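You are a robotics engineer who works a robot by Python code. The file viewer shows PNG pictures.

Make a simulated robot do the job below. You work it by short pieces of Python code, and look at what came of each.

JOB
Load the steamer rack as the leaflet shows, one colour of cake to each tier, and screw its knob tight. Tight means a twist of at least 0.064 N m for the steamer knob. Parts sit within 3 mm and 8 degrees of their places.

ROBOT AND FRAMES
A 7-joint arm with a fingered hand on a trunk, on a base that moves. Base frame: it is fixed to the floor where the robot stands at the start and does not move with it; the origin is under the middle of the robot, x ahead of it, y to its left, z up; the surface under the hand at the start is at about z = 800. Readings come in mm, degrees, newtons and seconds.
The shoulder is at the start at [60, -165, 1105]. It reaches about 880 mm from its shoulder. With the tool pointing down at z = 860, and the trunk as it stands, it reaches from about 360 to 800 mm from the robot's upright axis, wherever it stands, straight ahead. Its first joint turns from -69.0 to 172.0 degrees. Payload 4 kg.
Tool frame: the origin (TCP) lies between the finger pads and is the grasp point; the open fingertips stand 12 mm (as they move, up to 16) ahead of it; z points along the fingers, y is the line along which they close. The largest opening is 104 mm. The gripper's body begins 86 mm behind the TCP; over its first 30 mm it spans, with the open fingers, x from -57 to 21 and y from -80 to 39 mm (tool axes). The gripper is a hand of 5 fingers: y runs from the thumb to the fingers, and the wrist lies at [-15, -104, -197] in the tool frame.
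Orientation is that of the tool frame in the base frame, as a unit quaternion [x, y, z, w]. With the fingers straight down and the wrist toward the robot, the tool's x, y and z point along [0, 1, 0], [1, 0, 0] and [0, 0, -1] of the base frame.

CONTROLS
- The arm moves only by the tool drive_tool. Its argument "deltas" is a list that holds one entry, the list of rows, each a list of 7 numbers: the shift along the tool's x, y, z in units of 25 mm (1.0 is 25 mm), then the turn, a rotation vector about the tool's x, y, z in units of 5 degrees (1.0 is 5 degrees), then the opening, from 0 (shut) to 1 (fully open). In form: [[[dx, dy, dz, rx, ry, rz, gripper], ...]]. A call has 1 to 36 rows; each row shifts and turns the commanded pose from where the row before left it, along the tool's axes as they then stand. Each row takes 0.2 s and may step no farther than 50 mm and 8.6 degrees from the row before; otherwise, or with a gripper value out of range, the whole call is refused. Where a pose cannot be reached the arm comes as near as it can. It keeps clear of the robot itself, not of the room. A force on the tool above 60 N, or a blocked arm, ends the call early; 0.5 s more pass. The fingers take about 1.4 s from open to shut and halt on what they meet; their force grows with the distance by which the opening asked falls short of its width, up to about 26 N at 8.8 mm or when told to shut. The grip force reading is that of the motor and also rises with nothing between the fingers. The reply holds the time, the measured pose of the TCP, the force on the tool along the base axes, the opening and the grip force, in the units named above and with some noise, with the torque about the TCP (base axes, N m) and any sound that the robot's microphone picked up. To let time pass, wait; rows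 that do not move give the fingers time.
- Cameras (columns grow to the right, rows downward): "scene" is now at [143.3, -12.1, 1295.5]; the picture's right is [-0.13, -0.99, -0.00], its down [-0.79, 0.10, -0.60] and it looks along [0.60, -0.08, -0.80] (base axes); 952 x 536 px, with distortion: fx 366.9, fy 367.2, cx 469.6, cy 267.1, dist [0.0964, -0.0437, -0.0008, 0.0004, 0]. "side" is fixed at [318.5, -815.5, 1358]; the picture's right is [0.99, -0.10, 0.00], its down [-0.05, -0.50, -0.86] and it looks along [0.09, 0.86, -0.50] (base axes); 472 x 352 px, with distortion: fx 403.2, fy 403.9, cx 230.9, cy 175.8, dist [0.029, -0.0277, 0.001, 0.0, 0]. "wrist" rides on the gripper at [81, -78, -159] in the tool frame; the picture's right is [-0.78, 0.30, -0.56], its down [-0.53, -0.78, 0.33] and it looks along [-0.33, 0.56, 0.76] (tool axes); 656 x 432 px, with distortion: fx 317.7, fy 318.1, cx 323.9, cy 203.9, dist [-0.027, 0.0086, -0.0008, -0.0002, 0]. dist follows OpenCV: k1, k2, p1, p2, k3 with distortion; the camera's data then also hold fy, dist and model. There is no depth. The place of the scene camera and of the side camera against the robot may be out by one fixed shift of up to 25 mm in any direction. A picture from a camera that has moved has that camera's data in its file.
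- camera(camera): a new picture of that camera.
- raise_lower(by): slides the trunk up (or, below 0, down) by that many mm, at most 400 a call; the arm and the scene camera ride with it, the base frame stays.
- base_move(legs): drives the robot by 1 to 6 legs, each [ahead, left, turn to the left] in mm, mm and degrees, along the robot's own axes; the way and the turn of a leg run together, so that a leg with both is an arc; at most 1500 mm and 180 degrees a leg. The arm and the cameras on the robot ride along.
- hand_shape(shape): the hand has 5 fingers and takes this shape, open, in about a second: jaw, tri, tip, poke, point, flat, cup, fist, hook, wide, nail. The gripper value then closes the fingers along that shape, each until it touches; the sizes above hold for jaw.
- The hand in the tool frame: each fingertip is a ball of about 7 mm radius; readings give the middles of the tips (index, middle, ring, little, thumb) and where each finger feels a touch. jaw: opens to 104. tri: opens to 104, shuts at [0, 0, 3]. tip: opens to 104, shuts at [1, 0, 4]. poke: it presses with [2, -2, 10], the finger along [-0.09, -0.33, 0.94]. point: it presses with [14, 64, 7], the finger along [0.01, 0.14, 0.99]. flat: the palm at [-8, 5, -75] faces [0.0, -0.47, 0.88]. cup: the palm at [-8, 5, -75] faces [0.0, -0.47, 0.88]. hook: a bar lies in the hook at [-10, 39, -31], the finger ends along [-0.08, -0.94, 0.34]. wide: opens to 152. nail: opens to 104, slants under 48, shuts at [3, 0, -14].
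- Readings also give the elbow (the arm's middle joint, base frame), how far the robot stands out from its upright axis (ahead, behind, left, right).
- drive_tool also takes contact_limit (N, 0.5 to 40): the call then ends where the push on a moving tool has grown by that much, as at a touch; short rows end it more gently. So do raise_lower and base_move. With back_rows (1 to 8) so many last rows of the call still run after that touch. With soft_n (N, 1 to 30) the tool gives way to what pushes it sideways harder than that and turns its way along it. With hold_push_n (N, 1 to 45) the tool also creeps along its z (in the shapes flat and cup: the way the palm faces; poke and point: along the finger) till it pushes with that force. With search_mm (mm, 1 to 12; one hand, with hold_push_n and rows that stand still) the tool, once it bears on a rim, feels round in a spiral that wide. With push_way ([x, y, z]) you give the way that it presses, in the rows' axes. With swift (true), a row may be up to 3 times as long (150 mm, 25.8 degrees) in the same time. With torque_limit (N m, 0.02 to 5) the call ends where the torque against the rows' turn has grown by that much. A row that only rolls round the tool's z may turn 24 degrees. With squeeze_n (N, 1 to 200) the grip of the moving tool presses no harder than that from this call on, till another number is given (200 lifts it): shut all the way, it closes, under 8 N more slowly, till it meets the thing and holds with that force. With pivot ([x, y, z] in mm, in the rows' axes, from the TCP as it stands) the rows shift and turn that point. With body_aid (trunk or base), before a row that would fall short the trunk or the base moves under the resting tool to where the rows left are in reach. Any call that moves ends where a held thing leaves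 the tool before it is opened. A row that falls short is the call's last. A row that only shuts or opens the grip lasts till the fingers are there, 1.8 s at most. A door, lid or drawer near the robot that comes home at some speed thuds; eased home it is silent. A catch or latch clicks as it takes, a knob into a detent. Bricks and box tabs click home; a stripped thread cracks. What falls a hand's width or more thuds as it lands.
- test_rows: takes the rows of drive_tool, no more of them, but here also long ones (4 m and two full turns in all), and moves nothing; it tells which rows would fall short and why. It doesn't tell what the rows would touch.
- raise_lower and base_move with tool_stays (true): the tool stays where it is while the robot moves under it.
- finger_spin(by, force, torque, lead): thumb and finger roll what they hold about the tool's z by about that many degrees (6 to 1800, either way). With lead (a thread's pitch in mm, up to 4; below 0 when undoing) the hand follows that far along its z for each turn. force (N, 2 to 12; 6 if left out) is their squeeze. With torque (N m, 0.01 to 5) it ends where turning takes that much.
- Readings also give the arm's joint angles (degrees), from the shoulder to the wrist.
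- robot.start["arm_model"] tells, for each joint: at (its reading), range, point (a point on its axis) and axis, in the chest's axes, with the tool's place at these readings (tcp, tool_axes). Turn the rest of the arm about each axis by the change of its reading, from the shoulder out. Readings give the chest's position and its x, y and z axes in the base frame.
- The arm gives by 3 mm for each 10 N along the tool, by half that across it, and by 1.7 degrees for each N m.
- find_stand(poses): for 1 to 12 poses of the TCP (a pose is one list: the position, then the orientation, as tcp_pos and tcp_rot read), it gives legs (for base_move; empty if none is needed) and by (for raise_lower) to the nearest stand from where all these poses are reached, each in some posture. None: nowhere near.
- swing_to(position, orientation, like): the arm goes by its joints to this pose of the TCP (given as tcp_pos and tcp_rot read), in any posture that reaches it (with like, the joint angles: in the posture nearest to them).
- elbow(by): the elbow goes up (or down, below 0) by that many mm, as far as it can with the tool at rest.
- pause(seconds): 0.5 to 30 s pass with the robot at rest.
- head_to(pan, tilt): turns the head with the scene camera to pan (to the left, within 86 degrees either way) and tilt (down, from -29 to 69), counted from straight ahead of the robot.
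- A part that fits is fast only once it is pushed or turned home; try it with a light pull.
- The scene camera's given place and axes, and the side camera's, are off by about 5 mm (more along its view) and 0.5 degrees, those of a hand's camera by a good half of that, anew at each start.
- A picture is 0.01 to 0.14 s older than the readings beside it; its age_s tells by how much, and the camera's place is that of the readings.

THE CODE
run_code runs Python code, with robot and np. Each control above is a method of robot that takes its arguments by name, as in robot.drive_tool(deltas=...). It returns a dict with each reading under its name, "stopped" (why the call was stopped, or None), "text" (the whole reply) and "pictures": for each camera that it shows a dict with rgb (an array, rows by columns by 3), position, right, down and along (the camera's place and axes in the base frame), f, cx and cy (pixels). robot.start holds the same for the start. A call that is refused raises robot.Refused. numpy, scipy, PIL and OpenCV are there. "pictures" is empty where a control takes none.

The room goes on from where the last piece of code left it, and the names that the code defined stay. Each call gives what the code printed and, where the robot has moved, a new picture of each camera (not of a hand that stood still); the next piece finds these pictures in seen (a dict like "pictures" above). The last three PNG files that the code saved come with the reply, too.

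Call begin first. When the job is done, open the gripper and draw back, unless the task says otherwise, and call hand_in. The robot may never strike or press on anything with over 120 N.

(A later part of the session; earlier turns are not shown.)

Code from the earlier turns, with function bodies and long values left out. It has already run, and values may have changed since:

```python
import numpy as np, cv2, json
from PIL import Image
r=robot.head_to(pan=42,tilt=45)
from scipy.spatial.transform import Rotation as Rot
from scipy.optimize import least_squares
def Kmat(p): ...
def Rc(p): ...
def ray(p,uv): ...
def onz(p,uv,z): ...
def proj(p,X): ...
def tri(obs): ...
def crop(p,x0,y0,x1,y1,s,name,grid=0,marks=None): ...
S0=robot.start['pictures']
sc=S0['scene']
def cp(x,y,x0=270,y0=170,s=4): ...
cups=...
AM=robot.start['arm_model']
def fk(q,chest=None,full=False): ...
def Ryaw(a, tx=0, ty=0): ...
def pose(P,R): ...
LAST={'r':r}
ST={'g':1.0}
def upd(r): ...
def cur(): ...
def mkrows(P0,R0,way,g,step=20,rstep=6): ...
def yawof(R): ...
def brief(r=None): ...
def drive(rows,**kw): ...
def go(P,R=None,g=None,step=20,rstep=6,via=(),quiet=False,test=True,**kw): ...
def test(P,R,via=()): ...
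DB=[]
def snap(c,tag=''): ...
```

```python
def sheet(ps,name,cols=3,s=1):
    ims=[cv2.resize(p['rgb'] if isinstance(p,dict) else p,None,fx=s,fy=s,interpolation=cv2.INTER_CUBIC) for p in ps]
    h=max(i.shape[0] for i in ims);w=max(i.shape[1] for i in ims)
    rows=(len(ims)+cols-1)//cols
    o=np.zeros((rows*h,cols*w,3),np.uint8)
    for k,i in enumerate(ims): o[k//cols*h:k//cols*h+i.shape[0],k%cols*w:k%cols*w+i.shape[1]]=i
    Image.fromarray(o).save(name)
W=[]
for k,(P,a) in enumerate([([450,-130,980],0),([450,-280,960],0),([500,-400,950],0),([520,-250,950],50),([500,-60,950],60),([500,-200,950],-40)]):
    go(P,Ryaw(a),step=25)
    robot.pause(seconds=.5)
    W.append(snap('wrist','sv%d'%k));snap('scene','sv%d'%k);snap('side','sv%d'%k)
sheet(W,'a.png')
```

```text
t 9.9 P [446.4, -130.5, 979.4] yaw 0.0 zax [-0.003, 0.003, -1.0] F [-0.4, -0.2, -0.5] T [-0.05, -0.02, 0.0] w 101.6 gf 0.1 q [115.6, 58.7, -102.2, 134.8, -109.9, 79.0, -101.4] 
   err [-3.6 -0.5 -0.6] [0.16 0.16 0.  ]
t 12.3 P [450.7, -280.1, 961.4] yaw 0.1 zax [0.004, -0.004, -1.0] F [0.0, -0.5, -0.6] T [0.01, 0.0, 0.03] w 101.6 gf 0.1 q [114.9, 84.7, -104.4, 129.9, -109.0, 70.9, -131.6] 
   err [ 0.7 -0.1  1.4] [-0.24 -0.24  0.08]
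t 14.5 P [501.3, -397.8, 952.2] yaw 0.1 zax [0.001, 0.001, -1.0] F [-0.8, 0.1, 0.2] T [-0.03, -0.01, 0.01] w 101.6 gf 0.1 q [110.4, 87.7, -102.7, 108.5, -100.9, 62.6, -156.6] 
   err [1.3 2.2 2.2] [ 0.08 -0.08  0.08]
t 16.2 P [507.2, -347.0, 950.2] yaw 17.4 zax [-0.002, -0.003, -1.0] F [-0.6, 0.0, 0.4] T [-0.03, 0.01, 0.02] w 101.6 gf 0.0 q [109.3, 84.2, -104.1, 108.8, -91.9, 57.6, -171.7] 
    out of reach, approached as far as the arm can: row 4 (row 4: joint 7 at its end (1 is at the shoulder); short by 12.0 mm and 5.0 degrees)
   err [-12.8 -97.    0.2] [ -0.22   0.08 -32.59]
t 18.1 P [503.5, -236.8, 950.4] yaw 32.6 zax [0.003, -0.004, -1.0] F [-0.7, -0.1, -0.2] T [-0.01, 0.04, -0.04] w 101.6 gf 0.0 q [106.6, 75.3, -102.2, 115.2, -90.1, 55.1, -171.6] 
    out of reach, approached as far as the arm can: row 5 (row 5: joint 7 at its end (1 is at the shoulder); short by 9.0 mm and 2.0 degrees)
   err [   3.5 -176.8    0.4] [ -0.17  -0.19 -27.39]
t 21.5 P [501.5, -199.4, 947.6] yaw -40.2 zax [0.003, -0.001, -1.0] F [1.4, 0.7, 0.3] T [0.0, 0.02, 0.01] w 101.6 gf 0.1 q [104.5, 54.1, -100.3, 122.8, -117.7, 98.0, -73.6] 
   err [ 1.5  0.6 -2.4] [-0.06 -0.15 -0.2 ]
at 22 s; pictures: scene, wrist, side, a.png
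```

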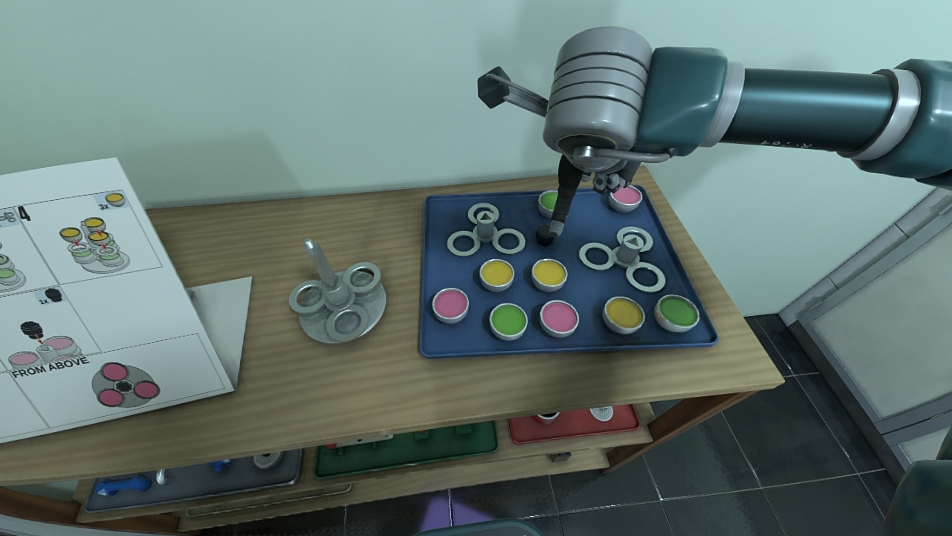

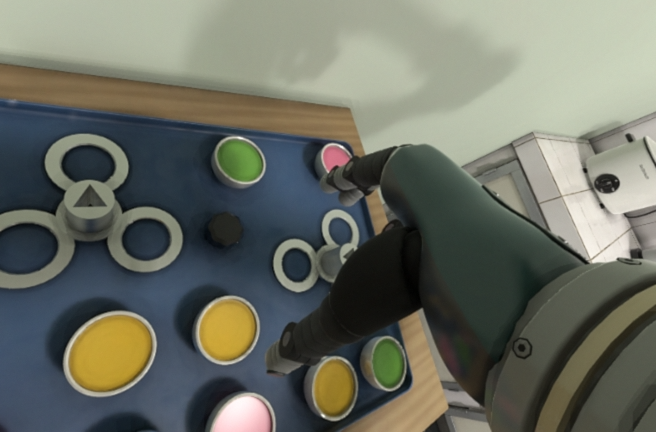

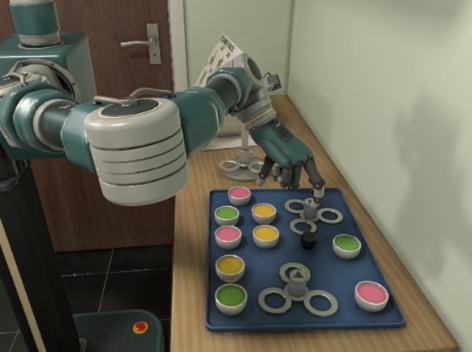

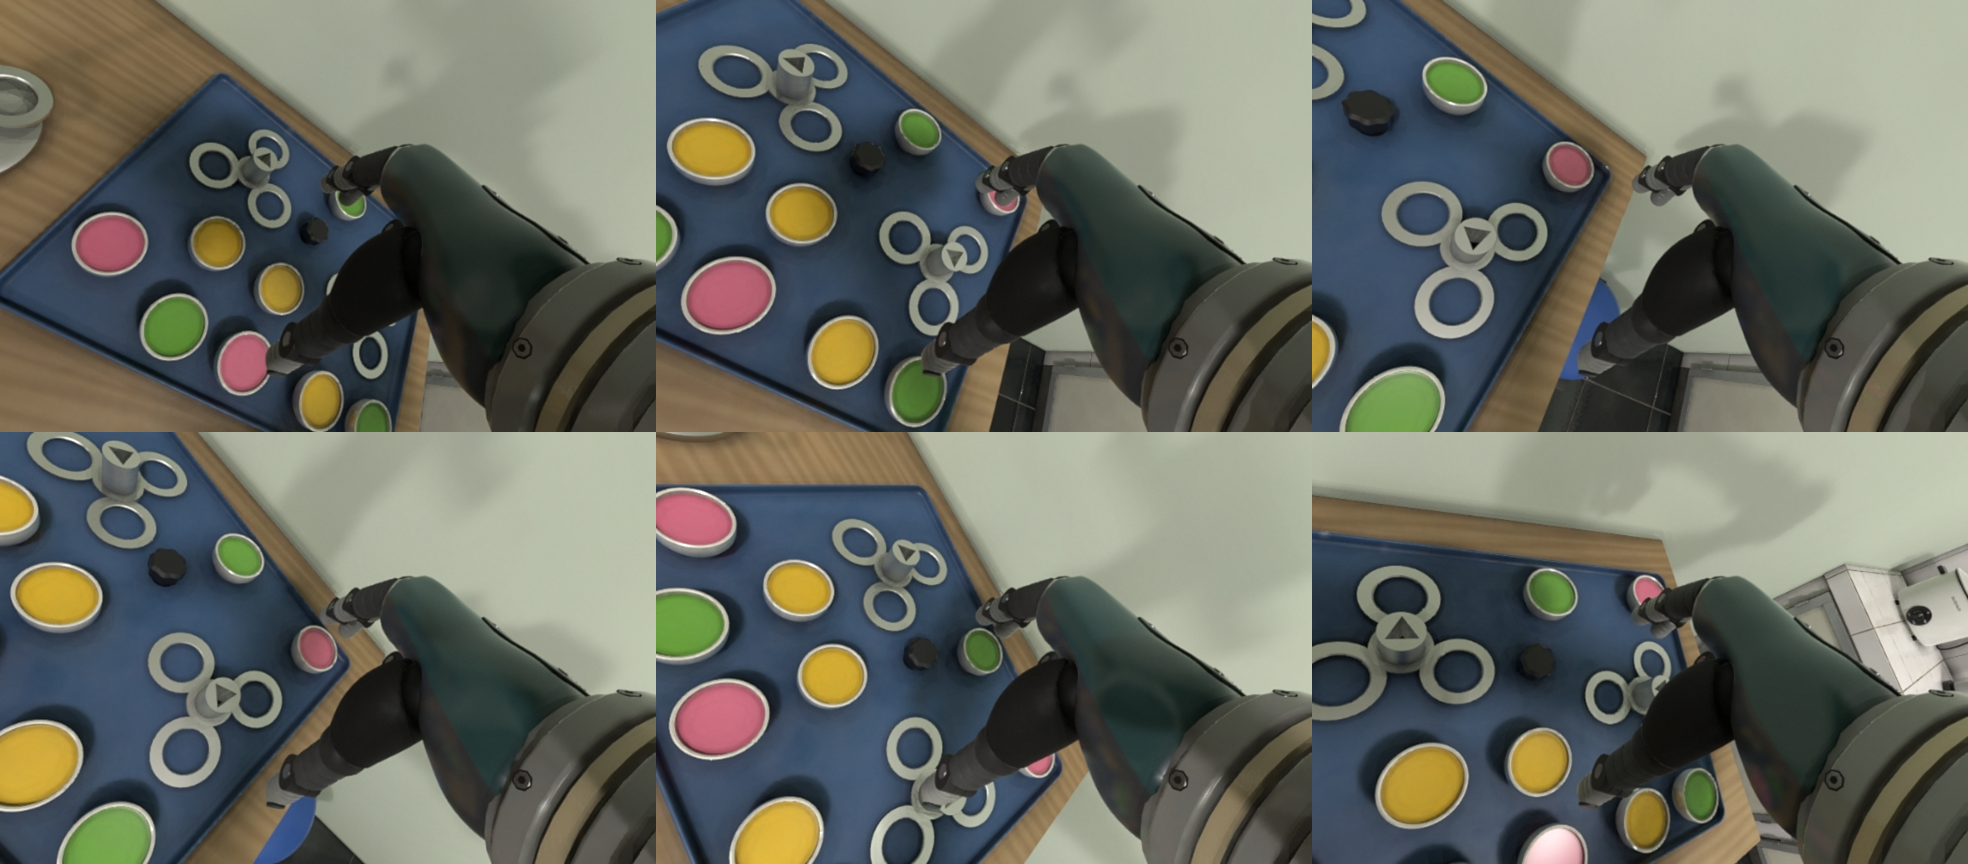

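```python
def cakes(p):
    hsv=cv2.cvtColor(p['rgb'],cv2.COLOR_RGB2HSV).astype(int);h,s,v=hsv[...,0],hsv[...,1],hsv[...,2]
    M={'g':(h>36)&(h<65)&(s>95)&(v>60),'y':(h>17)&(h<32)&(s>150)&(v>80),'p':((h>152)|(h<3))&(s>60)&(v>70)}
    out=[]
    for c,m in M.items():
        m=cv2.morphologyEx(m.astype(np.uint8),cv2.MORPH_OPEN,np.ones((3,3),np.uint8))
        cs,_=cv2.findContours(m,cv2.RETR_EXTERNAL,cv2.CHAIN_APPROX_NONE)
        for k in cs:
            A=cv2.contourArea(k)
            if A<90 or len(k)<12: continue
            k=k.reshape(-1,2)
            if k.min()<2 or k[:,0].max()>m.shape[1]-3 or k[:,1].max()>m.shape[0]-3: continue
            e=cv2.fitEllipse(k);a,b=e[1][0]/2,e[1][1]/2;th=np.radians(e[2])
            d=(k-np.array(e[0]))@np.array([[np.cos(th),-np.sin(th)],[np.sin(th),np.cos(th)]])
            rr=(np.hypot(d[:,0]/a,d[:,1]/b)-1)*np.sqrt(a*b)
            if rr.std()<0.45: out.append((c,np.array(e[0]),k.astype(float),rr.std()))
    return out
CUP={k:onz(sc,cp(*v),828)[:2] for k,v in cups.items()}
CAL={'wrist':np.zeros(6),'scene':np.zeros(6),'side':np.zeros(6)}
def cal(p,C=None):
    # correction: translation (tool axes for wrist, base axes for others), rotation about camera axes
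    c=(C or CAL)[p['cam']];q=dict(p)
    R=Rc(p);u,_,vt=np.linalg.svd(R);R=u@vt
    q['position']=np.array(p['position'])+(p['R']@c[:3] if p['cam']=='wrist' else c[:3])
    R2=Rot.from_rotvec(np.radians(c[3:])).as_matrix()@R
    q['right'],q['down'],q['along']=R2
    return q
OBS=[]
for i,p in enumerate(DB):
    for c,e,k,sd in cakes(p):
        X=onz(p,e,828)[:2]
        n=min([n for n in CUP if n[0]==c],key=lambda n:np.linalg.norm(CUP[n]-X))
        if np.linalg.norm(CUP[n]-X)<45:
            P3=onz(p,k,828)[:,:2]
            cx=np.linalg.lstsq(np.c_[2*P3,np.ones(len(P3))],(P3**2).sum(1),rcond=None)[0]
            uv=proj(p,[cx[0],cx[1],828]);OBS.append((i,n,uv,np.sqrt(cx[2]+cx[0]**2+cx[1]**2)))
print(len(OBS),{c:sum(DB[o[0]]['cam']==c for o in OBS) for c in CAL})
names=list(CUP)
def res(x):
    C={'wrist':x[:6],'scene':x[6:12],'side':x[12:18]};z=x[18];xy=x[19:].reshape(-1,2)
    ps={i:cal(DB[i],C) for i in set(o[0] for o in OBS)}
    r=[(proj(ps[i],[*xy[names.index(n)],z])-uv)*(1 if DB[i]['cam']=='wrist' else .5) for i,n,uv,_ in OBS]
    return np.r_[np.ravel(r),x[:3]/3*.5,x[3:6]/.3*.5,x[6:9]/20*.5,x[9:12]/.5*.5,x[12:15]/20*.5,x[15:18]/.5*.5]
x0=np.r_[np.zeros(18),828,np.ravel([CUP[n] for n in names])]
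s=least_squares(res,x0,loss='soft_l1',f_scale=.7)
x=s.x;print(x[:6],x[6:12],x[12:18],x[18]);print(dict(zip(names,x[19:].reshape(-1,2))))
rr=s.fun[:2*len(OBS)].reshape(-1,2)
for i in sorted(set(o[0] for o in OBS)):
    m=[j for j,o in enumerate(OBS) if o[0]==i];print(i,DB[i]['cam'],DB[i]['tag'],len(m),rr[m].mean(0),rr[m].std(0),np.mean([OBS[j][3] for j in m]))
print(np.sqrt(np.diag(np.linalg.inv(s.jac.T@s.jac)))[:21]*.5)
print(robot.camera(camera='wrist').keys())
```

```text
154 {'wrist': 31, 'scene': 56, 'side': 67}
[-0.2  -4.22 -0.05  0.09  0.03  0.14] [ 3.92 -0.55 -6.08  0.36  0.31 -0.26] [ 12.47 -12.68 -11.22  -0.11   0.14   0.11] 825.0413116994476
{'g1': array([ 624.46, -221.56]), 'p1': array([ 620.92, -353.86]), 'y1': array([478.69, -93.4 ]), 'y2': array([ 468.66, -175.02]), 'p2': array([432.67, -15.83]), 'g2': array([394.9 , -96.45]), 'p3': array([ 390.78, -169.62]), 'y3': array([ 385.92, -262.32]), 'g3': array([ 380.  , -336.62])}
0 scene start 8 [-0.02 -0.01] [0.05 0.08] 21.53577661783114
1 wrist start 4 [ 0.21 -0.26] [0.06 0.18] 21.389697459489355
2 side start 9 [ 0.02 -0.  ] [0.04 0.05] 21.001184903365896
3 scene s1 7 [-0.03  0.01] [0.05 0.06] 21.630811280633093
4 wrist s1 4 [-0.26  0.4 ] [0.1  0.14] 22.04496141460849
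5 side s1 9 [-0.01 -0.02] [0.05 0.06] 20.973519287050344
6 wrist sv0 5 [0.02 0.18] [0.13 0.12] 22.79737746670383
7 scene sv0 5 [0. 0.] [0.02 0.05] 22.20007348275461
8 side sv0 9 [-0.02  0.01] [0.08 0.03] 21.225521602542674
9 wrist sv1 5 [-0.23  0.12] [0.14 0.28] 22.917820414677312
10 scene sv1 6 [0.04 0.  ] [0.05 0.06] 21.89883205497878
11 side sv1 7 [-0.   -0.01] [0.04 0.06] 21.139927706530592
12 wrist sv2 2 [ 0.39 -0.79] [0.07 0.11] 22.530519501296887
13 scene sv2 8 [ 0.02 -0.02] [0.11 0.06] 21.598059906436053
14 side sv2 8 [0. 0.] [0.06 0.04] 20.927562133076016
15 wrist sv3 3 [-0.93  0.46] [0.22 0.1 ] 22.603143406969522
16 scene sv3 8 [-0.01  0.01] [0.08 0.07] 21.682489570258824
17 side sv3 8 [-0.   -0.01] [0.08 0.06] 20.911385568520522
18 wrist sv4 4 [ 0.8  -0.25] [0.46 0.15] 22.958753788361758
19 scene sv4 7 [0.01 0.01] [0.04 0.06] 21.66836421204126
20 side sv4 8 [0.01 0.02] [0.05 0.02] 21.413447117912867
21 wrist sv5 4 [ 0.1 -0.3] [0.16 0.25] 22.74927616252687
22 scene sv5 7 [-0.01 -0.01] [0.14 0.07] 21.511817221322797
23 side sv5 9 [-0.    0.01] [0.05 0.05] 21.121038721578667
[0.51 0.73 2.94 0.09 0.11 0.11 2.16 2.56 3.64 0.23 0.27 0.13 3.41 1.97 4.6  0.21 0.22 0.18 3.03 0.47 0.43]
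dict_keys(['stopped', 'text', 'taken', 'pictures'])
at 22 s; pictures: none, as the robot has not moved
```

```python
CAL={'wrist':x[:6].copy(),'scene':x[6:12].copy(),'side':x[12:18].copy()};CUP=dict(zip(names,x[19:].reshape(-1,2).copy()))
LO=np.array(AM['range'])[:,0];HI=np.array(AM['range'])[:,1]
AX=[np.array(a)/np.linalg.norm(a) for a in AM['axis']];PT=np.array(AM['point']);TCP0=np.array(AM['tcp']);TA=np.array(AM['tool_axes']).T
u_,_,vt_=np.linalg.svd(TA);TA=u_@vt_
KK=[np.array([[0,-a[2],a[1]],[a[2],0,-a[0]],[-a[1],a[0],0]]) for a in AX];K2=[k@k for k in KK]
def fkj(q):
    R=np.eye(3);t=np.zeros(3);pts=[];ax=[]
    for i in range(7):
        pts.append(R@PT[i]+t);ax.append(R@AX[i]);th=np.radians(q[i]-AM['at'][i])
        Ri=np.eye(3)+np.sin(th)*KK[i]+(1-np.cos(th))*K2[i]
        t=R@(PT[i]-Ri@PT[i])+t;R=R@Ri
    P=R@TCP0+t;pts=np.array(pts);ax=np.array(ax)
    return P,R@TA,pts,np.r_[np.cross(ax,P-pts).T,ax.T*200]
def ik(P,R,q0,chest,it=60):
    q=np.array(q0,float);P=np.array(P)-np.array(chest)
    mid=(LO+HI)/2;half=(HI-LO)/2
    for k in range(it):
        p,Rr,pts,J=fkj(q)
        e=np.r_[P-p,cv2.Rodrigues(R@Rr.T)[0].ravel()*200]
        Jp=J.T@np.linalg.inv(J@J.T+100*np.eye(6))
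        m=np.minimum(q-LO,HI-q)
        gr=-np.sign(q-mid)*np.exp(-(m-m.min())/8)*(0.08 if k<it-15 else 0)
        dq=Jp@e+(np.eye(7)-Jp@J)@gr
        dq*=min(1,.35/np.abs(dq).max())
        q=np.clip(q+np.degrees(dq),LO,HI)
    return q,np.linalg.norm(e),np.minimum(q-LO,HI-q).min(),pts+np.array(chest)
seeds=[[110,40,-95,110,-100,90,-70],[110,40,-95,90,-100,90,110],[110,40,-95,90,80,-90,100],[110,40,-95,90,80,-90,-50]]
import time;t0=time.time()
for y0,dz in [(0,0),(0,150),(150,0),(150,150),(250,100),(250,200)]:
    print('stand',y0,dz)
    for nm,P,a in [('A',[473,198,850],140),('A',[473,198,850],165),('A',[473,198,850],195),('B',[499,120,850],35),('C',[422,137,850],-60),('p1',[621,-354,820],-30),('g3',[380,-337,820],-30)]:
        sol=[ik(P,Ryaw(a),sd,[0,y0,1105+dz]) for sd in seeds]
        sol=[s_ for s_ in sol if s_[1]<3]
        print('  ',nm,a,[(np.round(s_[0]).astype(int).tolist(),round(s_[2])) for s_ in sol if s_[0][5]>0][:1],[(np.round(s_[0]).astype(int).tolist(),round(s_[2])) for s_ in sol if s_[0][5]<0][:1])
print(time.time()-t0)
```

```text
stand 0 0
   A 140 [([85, -3, -92, 59, -57, 79, 97], 20)] [([83, -2, -90, 59, 121, -80, -82], 21)]
   A 165 [([88, -13, -99, 43, -50, 95, 70], 10)] [([86, -13, -96, 43, 126, -96, -109], 10)]
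   A 195 [] []
   B 35 [([91, 20, -101, 107, -126, 59, -116], 37)] [([84, 21, -94, 107, 52, -64, 59], 37)]
code8:25: RuntimeWarning: divide by zero encountered in scalar divide
  dq*=min(1,.35/np.abs(dq).max())
   C -60 [([105, -13, -113, 91, -87, 98, -20], 10)] [([106, -13, -114, 91, 93, -98, 160], 10)]
   p1 -30 [([87, 60, -100, 90, -128, 61, -107], 36)] [([77, 61, -87, 90, 49, -65, 69], 50)]
   g3 -30 [([94, 94, -114, 138, -144, 71, -93], 6)] [([93, 94, -113, 138, 36, -71, 87], 6)]
stand 0 150
   A 140 [([68, -8, -91, 44, -68, 76, 85], 15)] [([68, -8, -91, 44, 111, -76, -95], 15)]
   A 165 [] []
   A 195 [] []
   B 35 [([77, 17, -110, 96, -144, 49, -109], 20)] [([59, 20, -89, 96, 31, -59, 52], 43)]
   C -60 [([79, -13, -116, 81, -111, 100, -20], 10)] [([76, -12, -113, 81, 66, -102, 159], 11)]
   p1 -30 [([74, 52, -108, 76, -138, 45, -94], 26)] [([53, 52, -75, 76, 34, -54, 72], 61)]
   g3 -30 [] [([57, 80, -105, 123, 11, -60, 109], 21)]
stand 150 0
   A 140 [([91, 21, -101, 80, -49, 76, 91], 39)] [([86, 21, -93, 80, 124, -80, -86], 35)]
   A 165 [([96, 11, -111, 71, -43, 87, 66], 28)] [([92, 12, -104, 71, 132, -90, -111], 25)]
   A 195 [([100, 1, -119, 66, -43, 97, 40], 18)] [([98, 2, -116, 66, 134, -99, -139], 16)]
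   B 35 [([91, 46, -102, 118, -122, 52, -131], 26)] [([88, 47, -98, 118, 57, -54, 47], 26)]
   C -60 [([113, 8, -122, 116, -93, 90, -18], 25)] [([110, 10, -120, 116, 86, -93, 162], 10)]
   p1 -30 [([84, 67, -97, 71, -115, 49, -133], 39)] [([69, 66, -75, 71, 59, -54, 43], 61)]
   g3 -30 [([83, 107, -101, 119, -129, 49, -121], 25)] [([84, 107, -102, 119, 50, -50, 59], 25)]
stand 150 150
   A 140 [([72, 17, -98, 69, -63, 73, 83], 40)] [([70, 17, -94, 69, 114, -75, -96], 40)]
   A 165 [([76, 8, -107, 59, -58, 84, 60], 31)] [([75, 8, -104, 59, 120, -85, -119], 30)]
   A 195 [([79, -2, -115, 53, -61, 94, 36], 21)] [([78, -1, -113, 53, 117, -95, -144], 20)]
   B 35 [([68, 42, -100, 107, -143, 44, -129], 21)] [([61, 43, -91, 107, 37, -48, 45], 37)]
   C -60 [([86, 8, -124, 105, -115, 93, -15], 22)] [([79, 12, -116, 105, 58, -101, 161], 11)]
   p1 -30 [([67, 57, -98, 56, -118, 31, -127], 45)] [([54, 56, -73, 56, 53, -38, 46], 54)]
   g3 -30 [([78, 92, -124, 105, -161, 33, -85], 3)] [([43, 91, -90, 105, 18, -33, 96], 39)]
stand 250 100
   A 140 [([80, 32, -102, 80, -57, 76, 79], 39)] [([77, 32, -97, 80, 119, -78, -100], 37)]
   A 165 [([85, 23, -111, 74, -54, 85, 58], 30)] [([84, 24, -108, 74, 124, -86, -122], 29)]
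   A 195 [([89, 15, -119, 72, -58, 92, 35], 23)] [([88, 15, -116, 72, 120, -94, -144], 21)]
   B 35 [([82, 58, -109, 113, -129, 36, -141], 31)] [([70, 59, -95, 113, 52, -41, 33], 31)]
   C -60 [([94, 27, -125, 120, -119, 94, -20], 21)] [([88, 30, -119, 120, 57, -99, 157], 15)]
   p1 -30 [([71, 55, -98, 35, -85, 31, -166], 6)] [([68, 56, -90, 35, 89, -33, 14], 33)]
   g3 -30 [([57, 98, -96, 93, -129, 22, -120], 35)] [([41, 98, -82, 93, 49, -20, 64], 49)]
stand 250 200
   A 140 [([68, 27, -99, 68, -64, 73, 71], 42)] [([66, 27, -95, 68, 113, -75, -108], 40)]
   A 165 [([72, 18, -108, 61, -62, 83, 51], 32)] [([71, 19, -106, 61, 116, -84, -128], 31)]
   A 195 [([75, 11, -115, 59, -68, 90, 30], 25)] [([74, 12, -112, 59, 110, -92, -149], 23)]
   B 35 [([62, 53, -100, 102, -140, 30, -141], 24)] [([51, 54, -86, 102, 42, -35, 30], 42)]
   C -60 [([76, 26, -123, 109, -133, 93, -22], 22)] [([69, 30, -114, 109, 41, -99, 152], 16)]
   p1 -30 [] []
   g3 -30 [([45, 85, -98, 81, -162, 13, -83], 2)] [([19, 85, -69, 81, 24, -14, 88], 62)]
4.046943664550781
at 22 s; pictures: none, as the robot has not moved
```

```python
def settle(s=.5): return upd(robot.pause(seconds=s))
settle()
go([480,-200,1020],Ryaw(-30))
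print(upd(robot.base_move(legs=[[0,160,0]]))['text'])
upd(robot.raise_lower(by=50))
upd(robot.head_to(pan=-15,tilt=55))
print(settle()['text'])
def cupobs(p,z=825):
    q=cal(p);out={}
    for c,e,k,sd in cakes(p):
        P3=onz(q,k,z)[:,:2]
        cx=np.linalg.lstsq(np.c_[2*P3,np.ones(len(P3))],(P3**2).sum(1),rcond=None)[0]
        n=min([n for n in CUP if n[0]==c],key=lambda n:np.linalg.norm(CUP[n]-cx[:2]))
        if np.linalg.norm(CUP[n]-cx[:2])<30: out[n]=cx[:2]-CUP[n]
    return out
for c in ['scene','wrist']: print(c,cupobs(snap(c,'moved')))
```

```text
t 23.8 P [479.9, -200.4, 1022.3] yaw -30.0 zax [0.0, 0.0, -1.0] F [0.9, -0.5, 0.2] T [-0.01, -0.02, 0.03] w 101.6 gf 0.0 q [112.0, 58.5, -93.6, 125.7, -109.1, 99.1, -87.1] 
   err [-0.1 -0.4  2.3] [0. 0. 0.]
t: 25.6
tcp_pos: [479.7, -38.8, 1021.6]
tcp_rot: [0.865, 0.502, -0.001, -0.001]
ft_force: [0.1, -0.1, 0.2]
torque: [0.03, 0.0, 0.01]
grip_width: 101.6
grasp_force: 0.1
shape: tri
fingertips: [[8.5, 58.2, 2.6], [-8.8, 59.3, 3.8], [-24.6, -7.1, -55.5], [-37.8, -7.6, -60.9], [0.2, -59.6, 1.5]]
joint angles: [112.0, 58.6, -93.6, 125.8, -109.1, 99.1, -87.6]
elbow: [240.9, -284.8, 1183.3]
trunk travel left (down, up): [-606.0, 304.0]
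robot x, y, heading: [4.3, 163.4, 0.1]
stands out: [545.0, 240.0, 240.0, 512.0]
chest position: [2.8, 158.1, 1112.3]
chest axes: [[1.0, 0.0002, -0.0021], [-0.0001, 1.0, 0.0025], [0.0021, -0.0025, 1.0]]
head pan, tilt: [-6.9, 52.9]
t: 28.4
tcp_pos: [478.5, -40.4, 1071.0]
tcp_rot: [0.865, 0.502, -0.001, -0.001]
ft_force: [0.2, -0.2, -0.2]
mean force: [0.1, -0.02, -0.15]
torque: [0.02, -0.02, -0.04]
grip_width: 101.6
grasp_force: 0.1
shape: tri
fingertips: [[8.5, 58.2, 2.6], [-8.8, 59.3, 3.8], [-24.6, -7.1, -55.5], [-37.8, -7.6, -60.9], [0.2, -59.6, 1.5]]
joint angles: [112.0, 58.7, -93.7, 125.8, -109.1, 99.0, -87.5]
elbow: [243.4, -283.9, 1235.1]
trunk travel left (down, up): [-656.0, 254.0]
robot x, y, heading: [4.3, 163.8, 0.1]
stands out: [545.0, 240.0, 240.0, 513.0]
chest position: [2.5, 157.5, 1161.8]
chest axes: [[1.0, 0.0001, -0.0021], [-0.0001, 1.0, 0.003], [0.0021, -0.003, 1.0]]
head pan, tilt: [-14.9, 55.0]
scene {'g2': array([-1.21, -0.4 ]), 'g3': array([-1.05, -1.29]), 'g1': array([-0.74, -1.24]), 'p3': array([-0.94, -0.78]), 'p2': array([-1.1, -0.7]), 'p1': array([-0.97, -1.09])}
wrist {'g3': array([-0.82,  1.52]), 'y2': array([-0.03,  1.95]), 'y1': array([-0.19,  1.38]), 'p2': array([-0.63,  1.3 ]), 'p1': array([-0.93,  2.78])}
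at 28 s; pictures: scene, wrist, side
```

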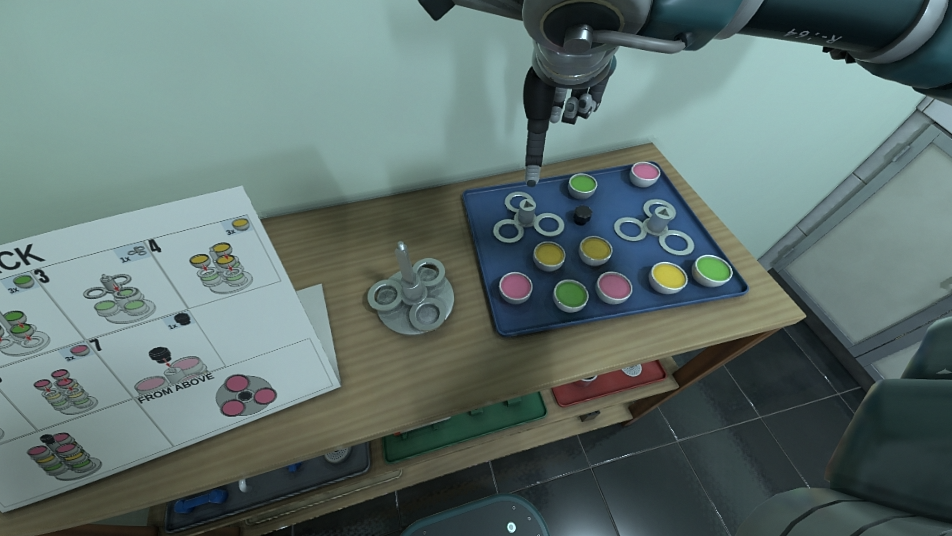

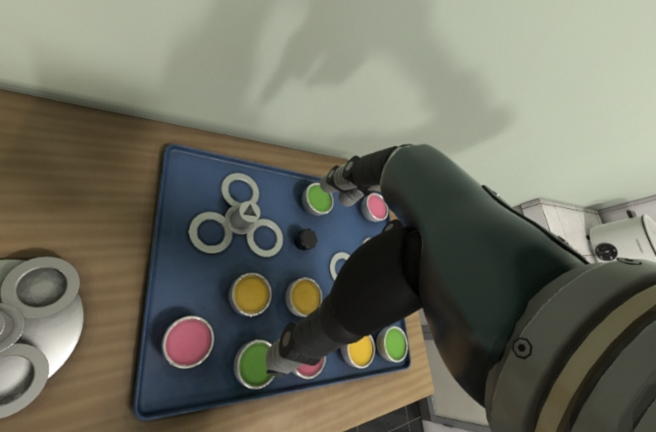

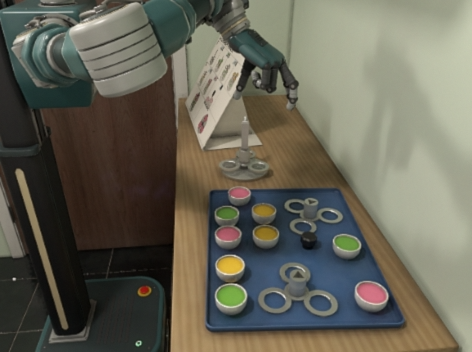

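```python
def goto(P,R=None,tol=.8,n=2,quiet=False,**kw):
    if R is None: R=cur()[1]
    r=go(P,R,quiet=True,**kw)
    if r['stopped'] or 'out of reach' in r['text']:
        brief(r);return False
    settle()
    for i in range(n):
        P1,R1=cur()
        if np.linalg.norm(P1-P)<tol and Rot.from_matrix(R1@R.T).magnitude()<np.radians(.4): break
        r=go(P,R,quiet=True,**{k:v for k,v in kw.items() if k in('contact_limit',)});settle()
        if r['stopped']: brief(r);return False
    if not quiet:
        r=LAST['r'];P1,R1=cur()
        print('P',r['tcp_pos'],'yaw %.1f'%yawof(R1),'err',P1-P,'F',r.get('mean force'),'w',r['grip_width'],'q',np.round(r['joint angles']).astype(int).tolist(),'elb',r['elbow'])
    return True
W=[]
for k,(P,a) in enumerate([([470,50,960],0),([520,70,960],35),([480,110,1010],0),([440,90,1000],-35),([400,60,1000],-70),([440,-60,980],-90)]):
    if not goto(P,Ryaw(a),step=25): break
    W.append(snap('wrist','rk%d'%k));snap('scene','rk%d'%k)
sheet(W,'a.png')
```

```text
P [469.5, 50.4, 959.8] yaw 0.0 err [-0.5  0.4 -0.2] F [-0.13, 0.02, -0.07] w 101.6 q [98, 54, -99, 132, -126, 78, -97] elb [272.9, -266.8, 1186.9]
P [519.9, 69.5, 959.7] yaw 35.0 err [-0.1 -0.5 -0.3] F [0.14, -0.2, 0.23] w 101.6 q [98, 55, -100, 117, -107, 52, -146] elb [268.6, -269.8, 1184.1]
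P [479.2, 111.0, 1010.1] yaw 0.2 err [-0.8  1.   0.1] F [0.03, 0.22, 0.15] w 101.6 q [104, 42, -96, 127, -117, 84, -93] elb [319.8, -216.5, 1225.4]
P [441.5, 89.7, 999.0] yaw -35.1 err [ 1.5 -0.3 -1. ] F [0.2, 0.15, 0.14] w 101.6 q [111, 33, -104, 129, -106, 100, -52] elb [334.4, -175.0, 1264.7]
P [400.8, 58.0, 999.6] yaw -70.4 err [ 0.8 -2.  -0.4] F [-0.08, -0.27, -0.04] w 101.6 q [124, 26, -117, 127, -83, 100, -18] elb [324.4, -138.7, 1325.2]
P [439.8, -60.5, 979.8] yaw -90.2 err [-0.2 -0.5 -0.2] F [-0.12, 0.15, 0.01] w 101.6 q [123, 42, -127, 120, -88, 102, -22] elb [291.1, -216.4, 1295.5]
at 53 s; pictures: scene, wrist, side, a.png
```

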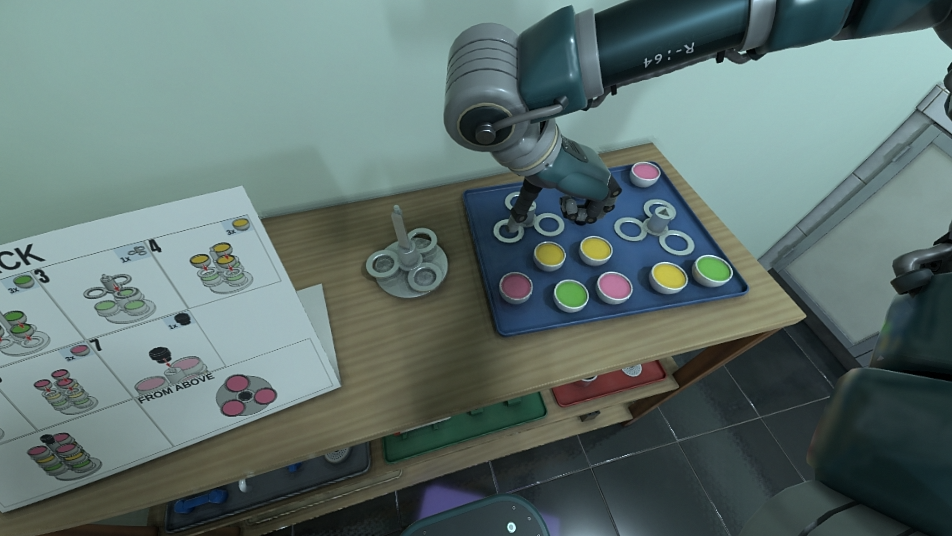

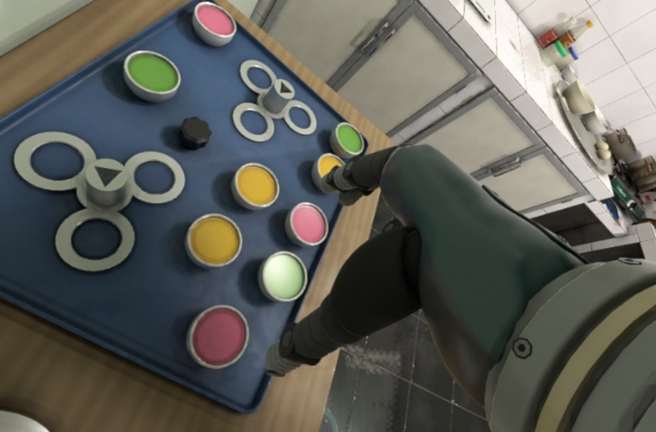

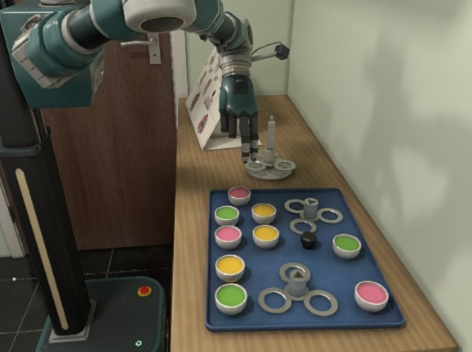

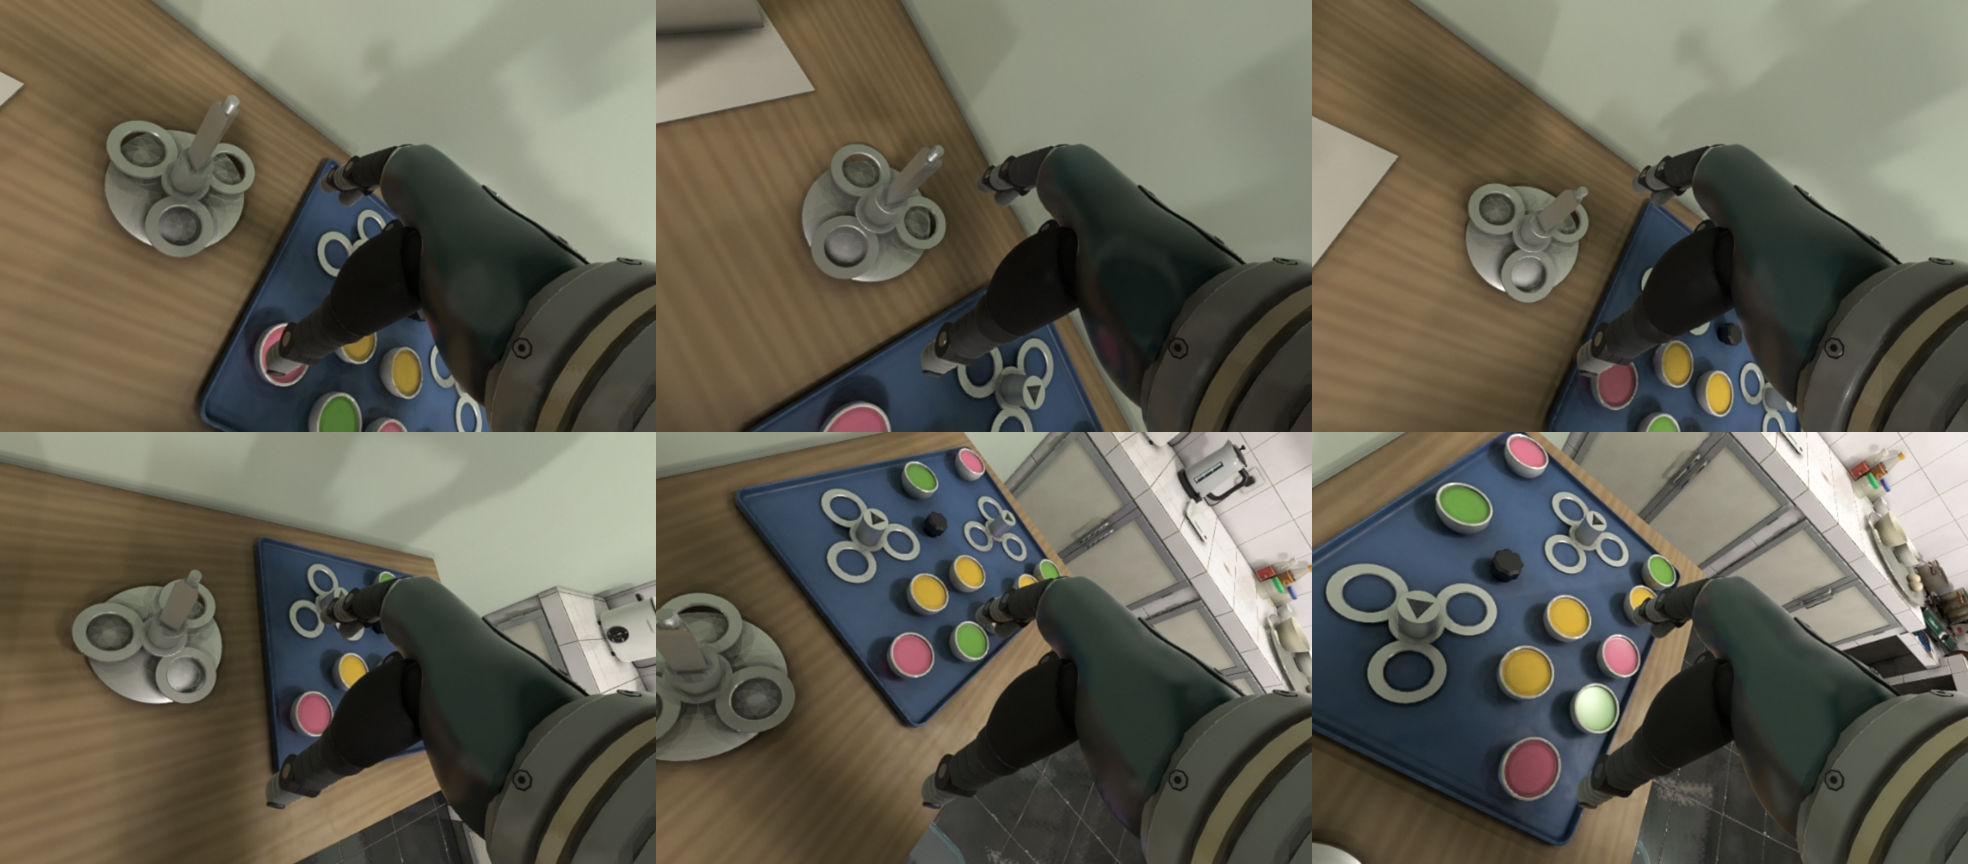

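```python
ps=[p for p in DB if p['cam']=='scene' and (p['tag'].startswith('rk') or p['tag']=='moved')]
sheet([p['rgb'][0:380,250:700] for p in ps],'a.png',cols=4)
for p in ps: print(p['tag'],p['P'],p['position'])
print(LAST['r']['text'])
```

```text
moved [ 478.5  -40.4 1071. ] [ 138.4  134.6 1348.5]
rk0 [469.5  50.4 959.8] [ 138.5  135.  1348.5]
rk1 [519.9  69.5 959.7] [ 138.8  134.9 1345.6]
rk2 [ 479.2  111.  1010.1] [ 138.9  135.6 1349.6]
rk3 [441.5  89.7 999. ] [ 138.9  135.9 1349. ]
rk4 [400.8  58.  999.6] [ 138.7  136.1 1347.9]
rk5 [439.8 -60.5 979.8] [ 138.8  135.2 1348.5]
t: 52.9
tcp_pos: [439.8, -60.5, 979.8]
tcp_rot: [1.0, -0.002, 0.0, 0.002]
ft_force: [0.5, -0.1, 0.0]
mean force: [-0.12, 0.15, 0.01]
torque: [0.0, 0.0, 0.02]
grip_width: 101.6
grasp_force: 0.0
shape: tri
fingertips: [[8.5, 58.2, 2.6], [-8.8, 59.3, 3.8], [-24.6, -7.1, -55.5], [-37.8, -7.6, -60.9], [0.2, -59.6, 1.5]]
joint angles: [123.2, 41.5, -127.0, 119.5, -88.2, 101.9, -21.6]
elbow: [291.1, -216.4, 1295.5]
trunk travel left (down, up): [-656.0, 254.0]
robot x, y, heading: [4.3, 163.8, 0.1]
stands out: [474.0, 240.0, 240.0, 459.0]
chest position: [3.3, 158.8, 1160.9]
chest axes: [[1.0, 0.0001, -0.0024], [-0.0001, 1.0, 0.0026], [0.0024, -0.0026, 1.0]]
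head pan, tilt: [-14.9, 55.0]
at 53 s; pictures: a.png
```

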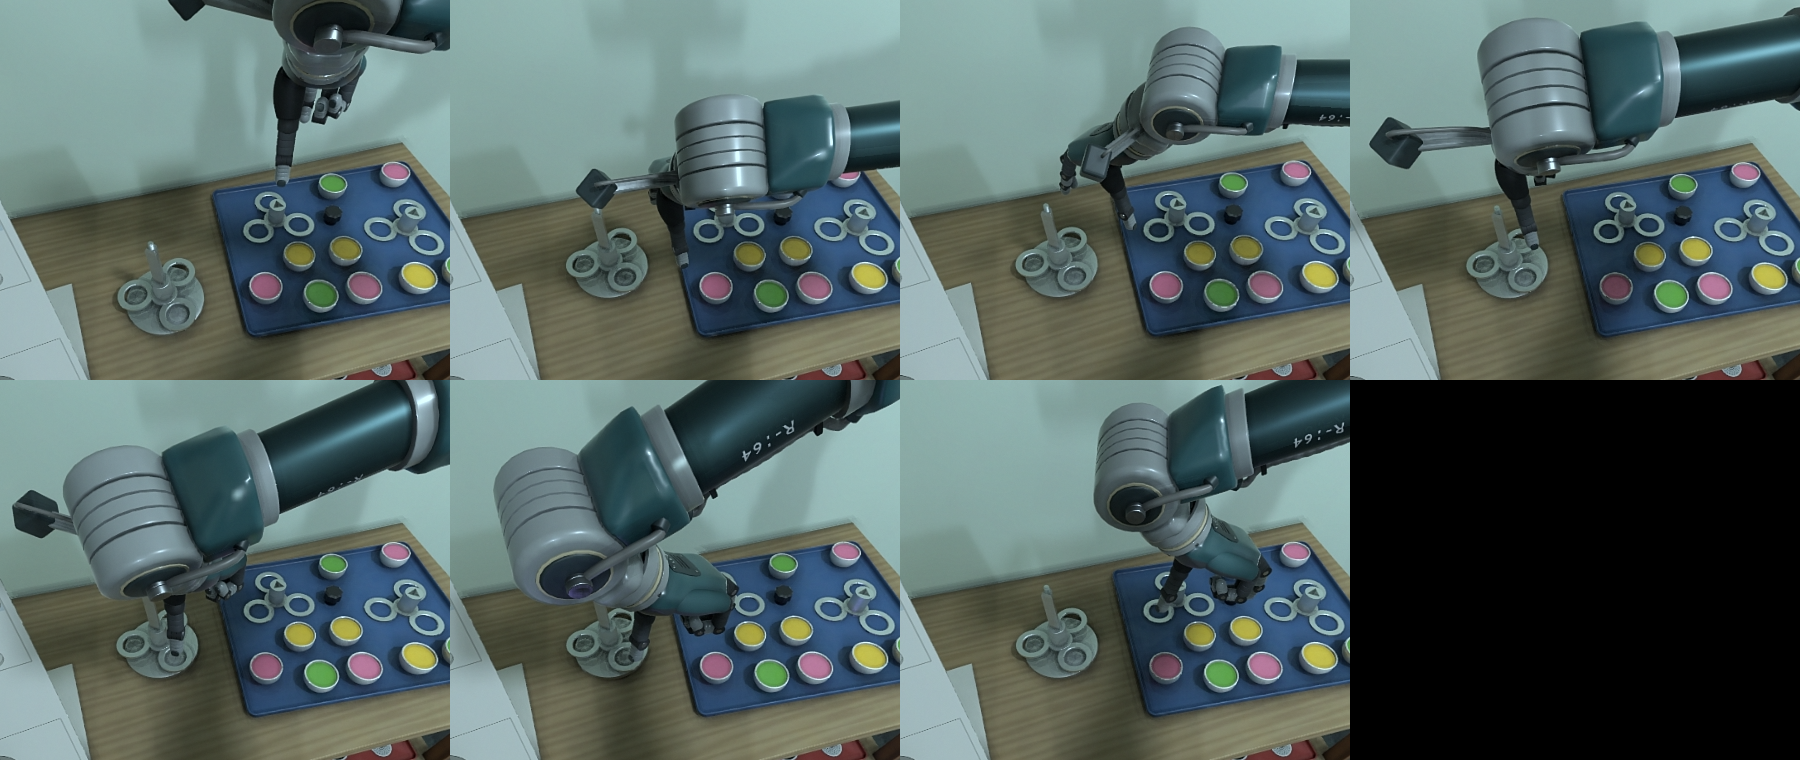

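```python
G={(p['tag'],p['cam']):p for p in DB}
a=crop(G['rk0','wrist'],90,80,290,270,4.5,None,20);b=crop(G['rk1','wrist'],130,120,330,310,4.5,None,20)
Image.fromarray(np.hstack([a,b])).save('a.png')
a=crop(G['rk3','wrist'],50,110,250,300,4.5,None,20);b=crop(G['rk2','wrist'],120,140,320,330,4.5,None,20)
Image.fromarray(np.hstack([a,b])).save('b.png')
```

```text
at 53 s; pictures: a.png, b.png
```

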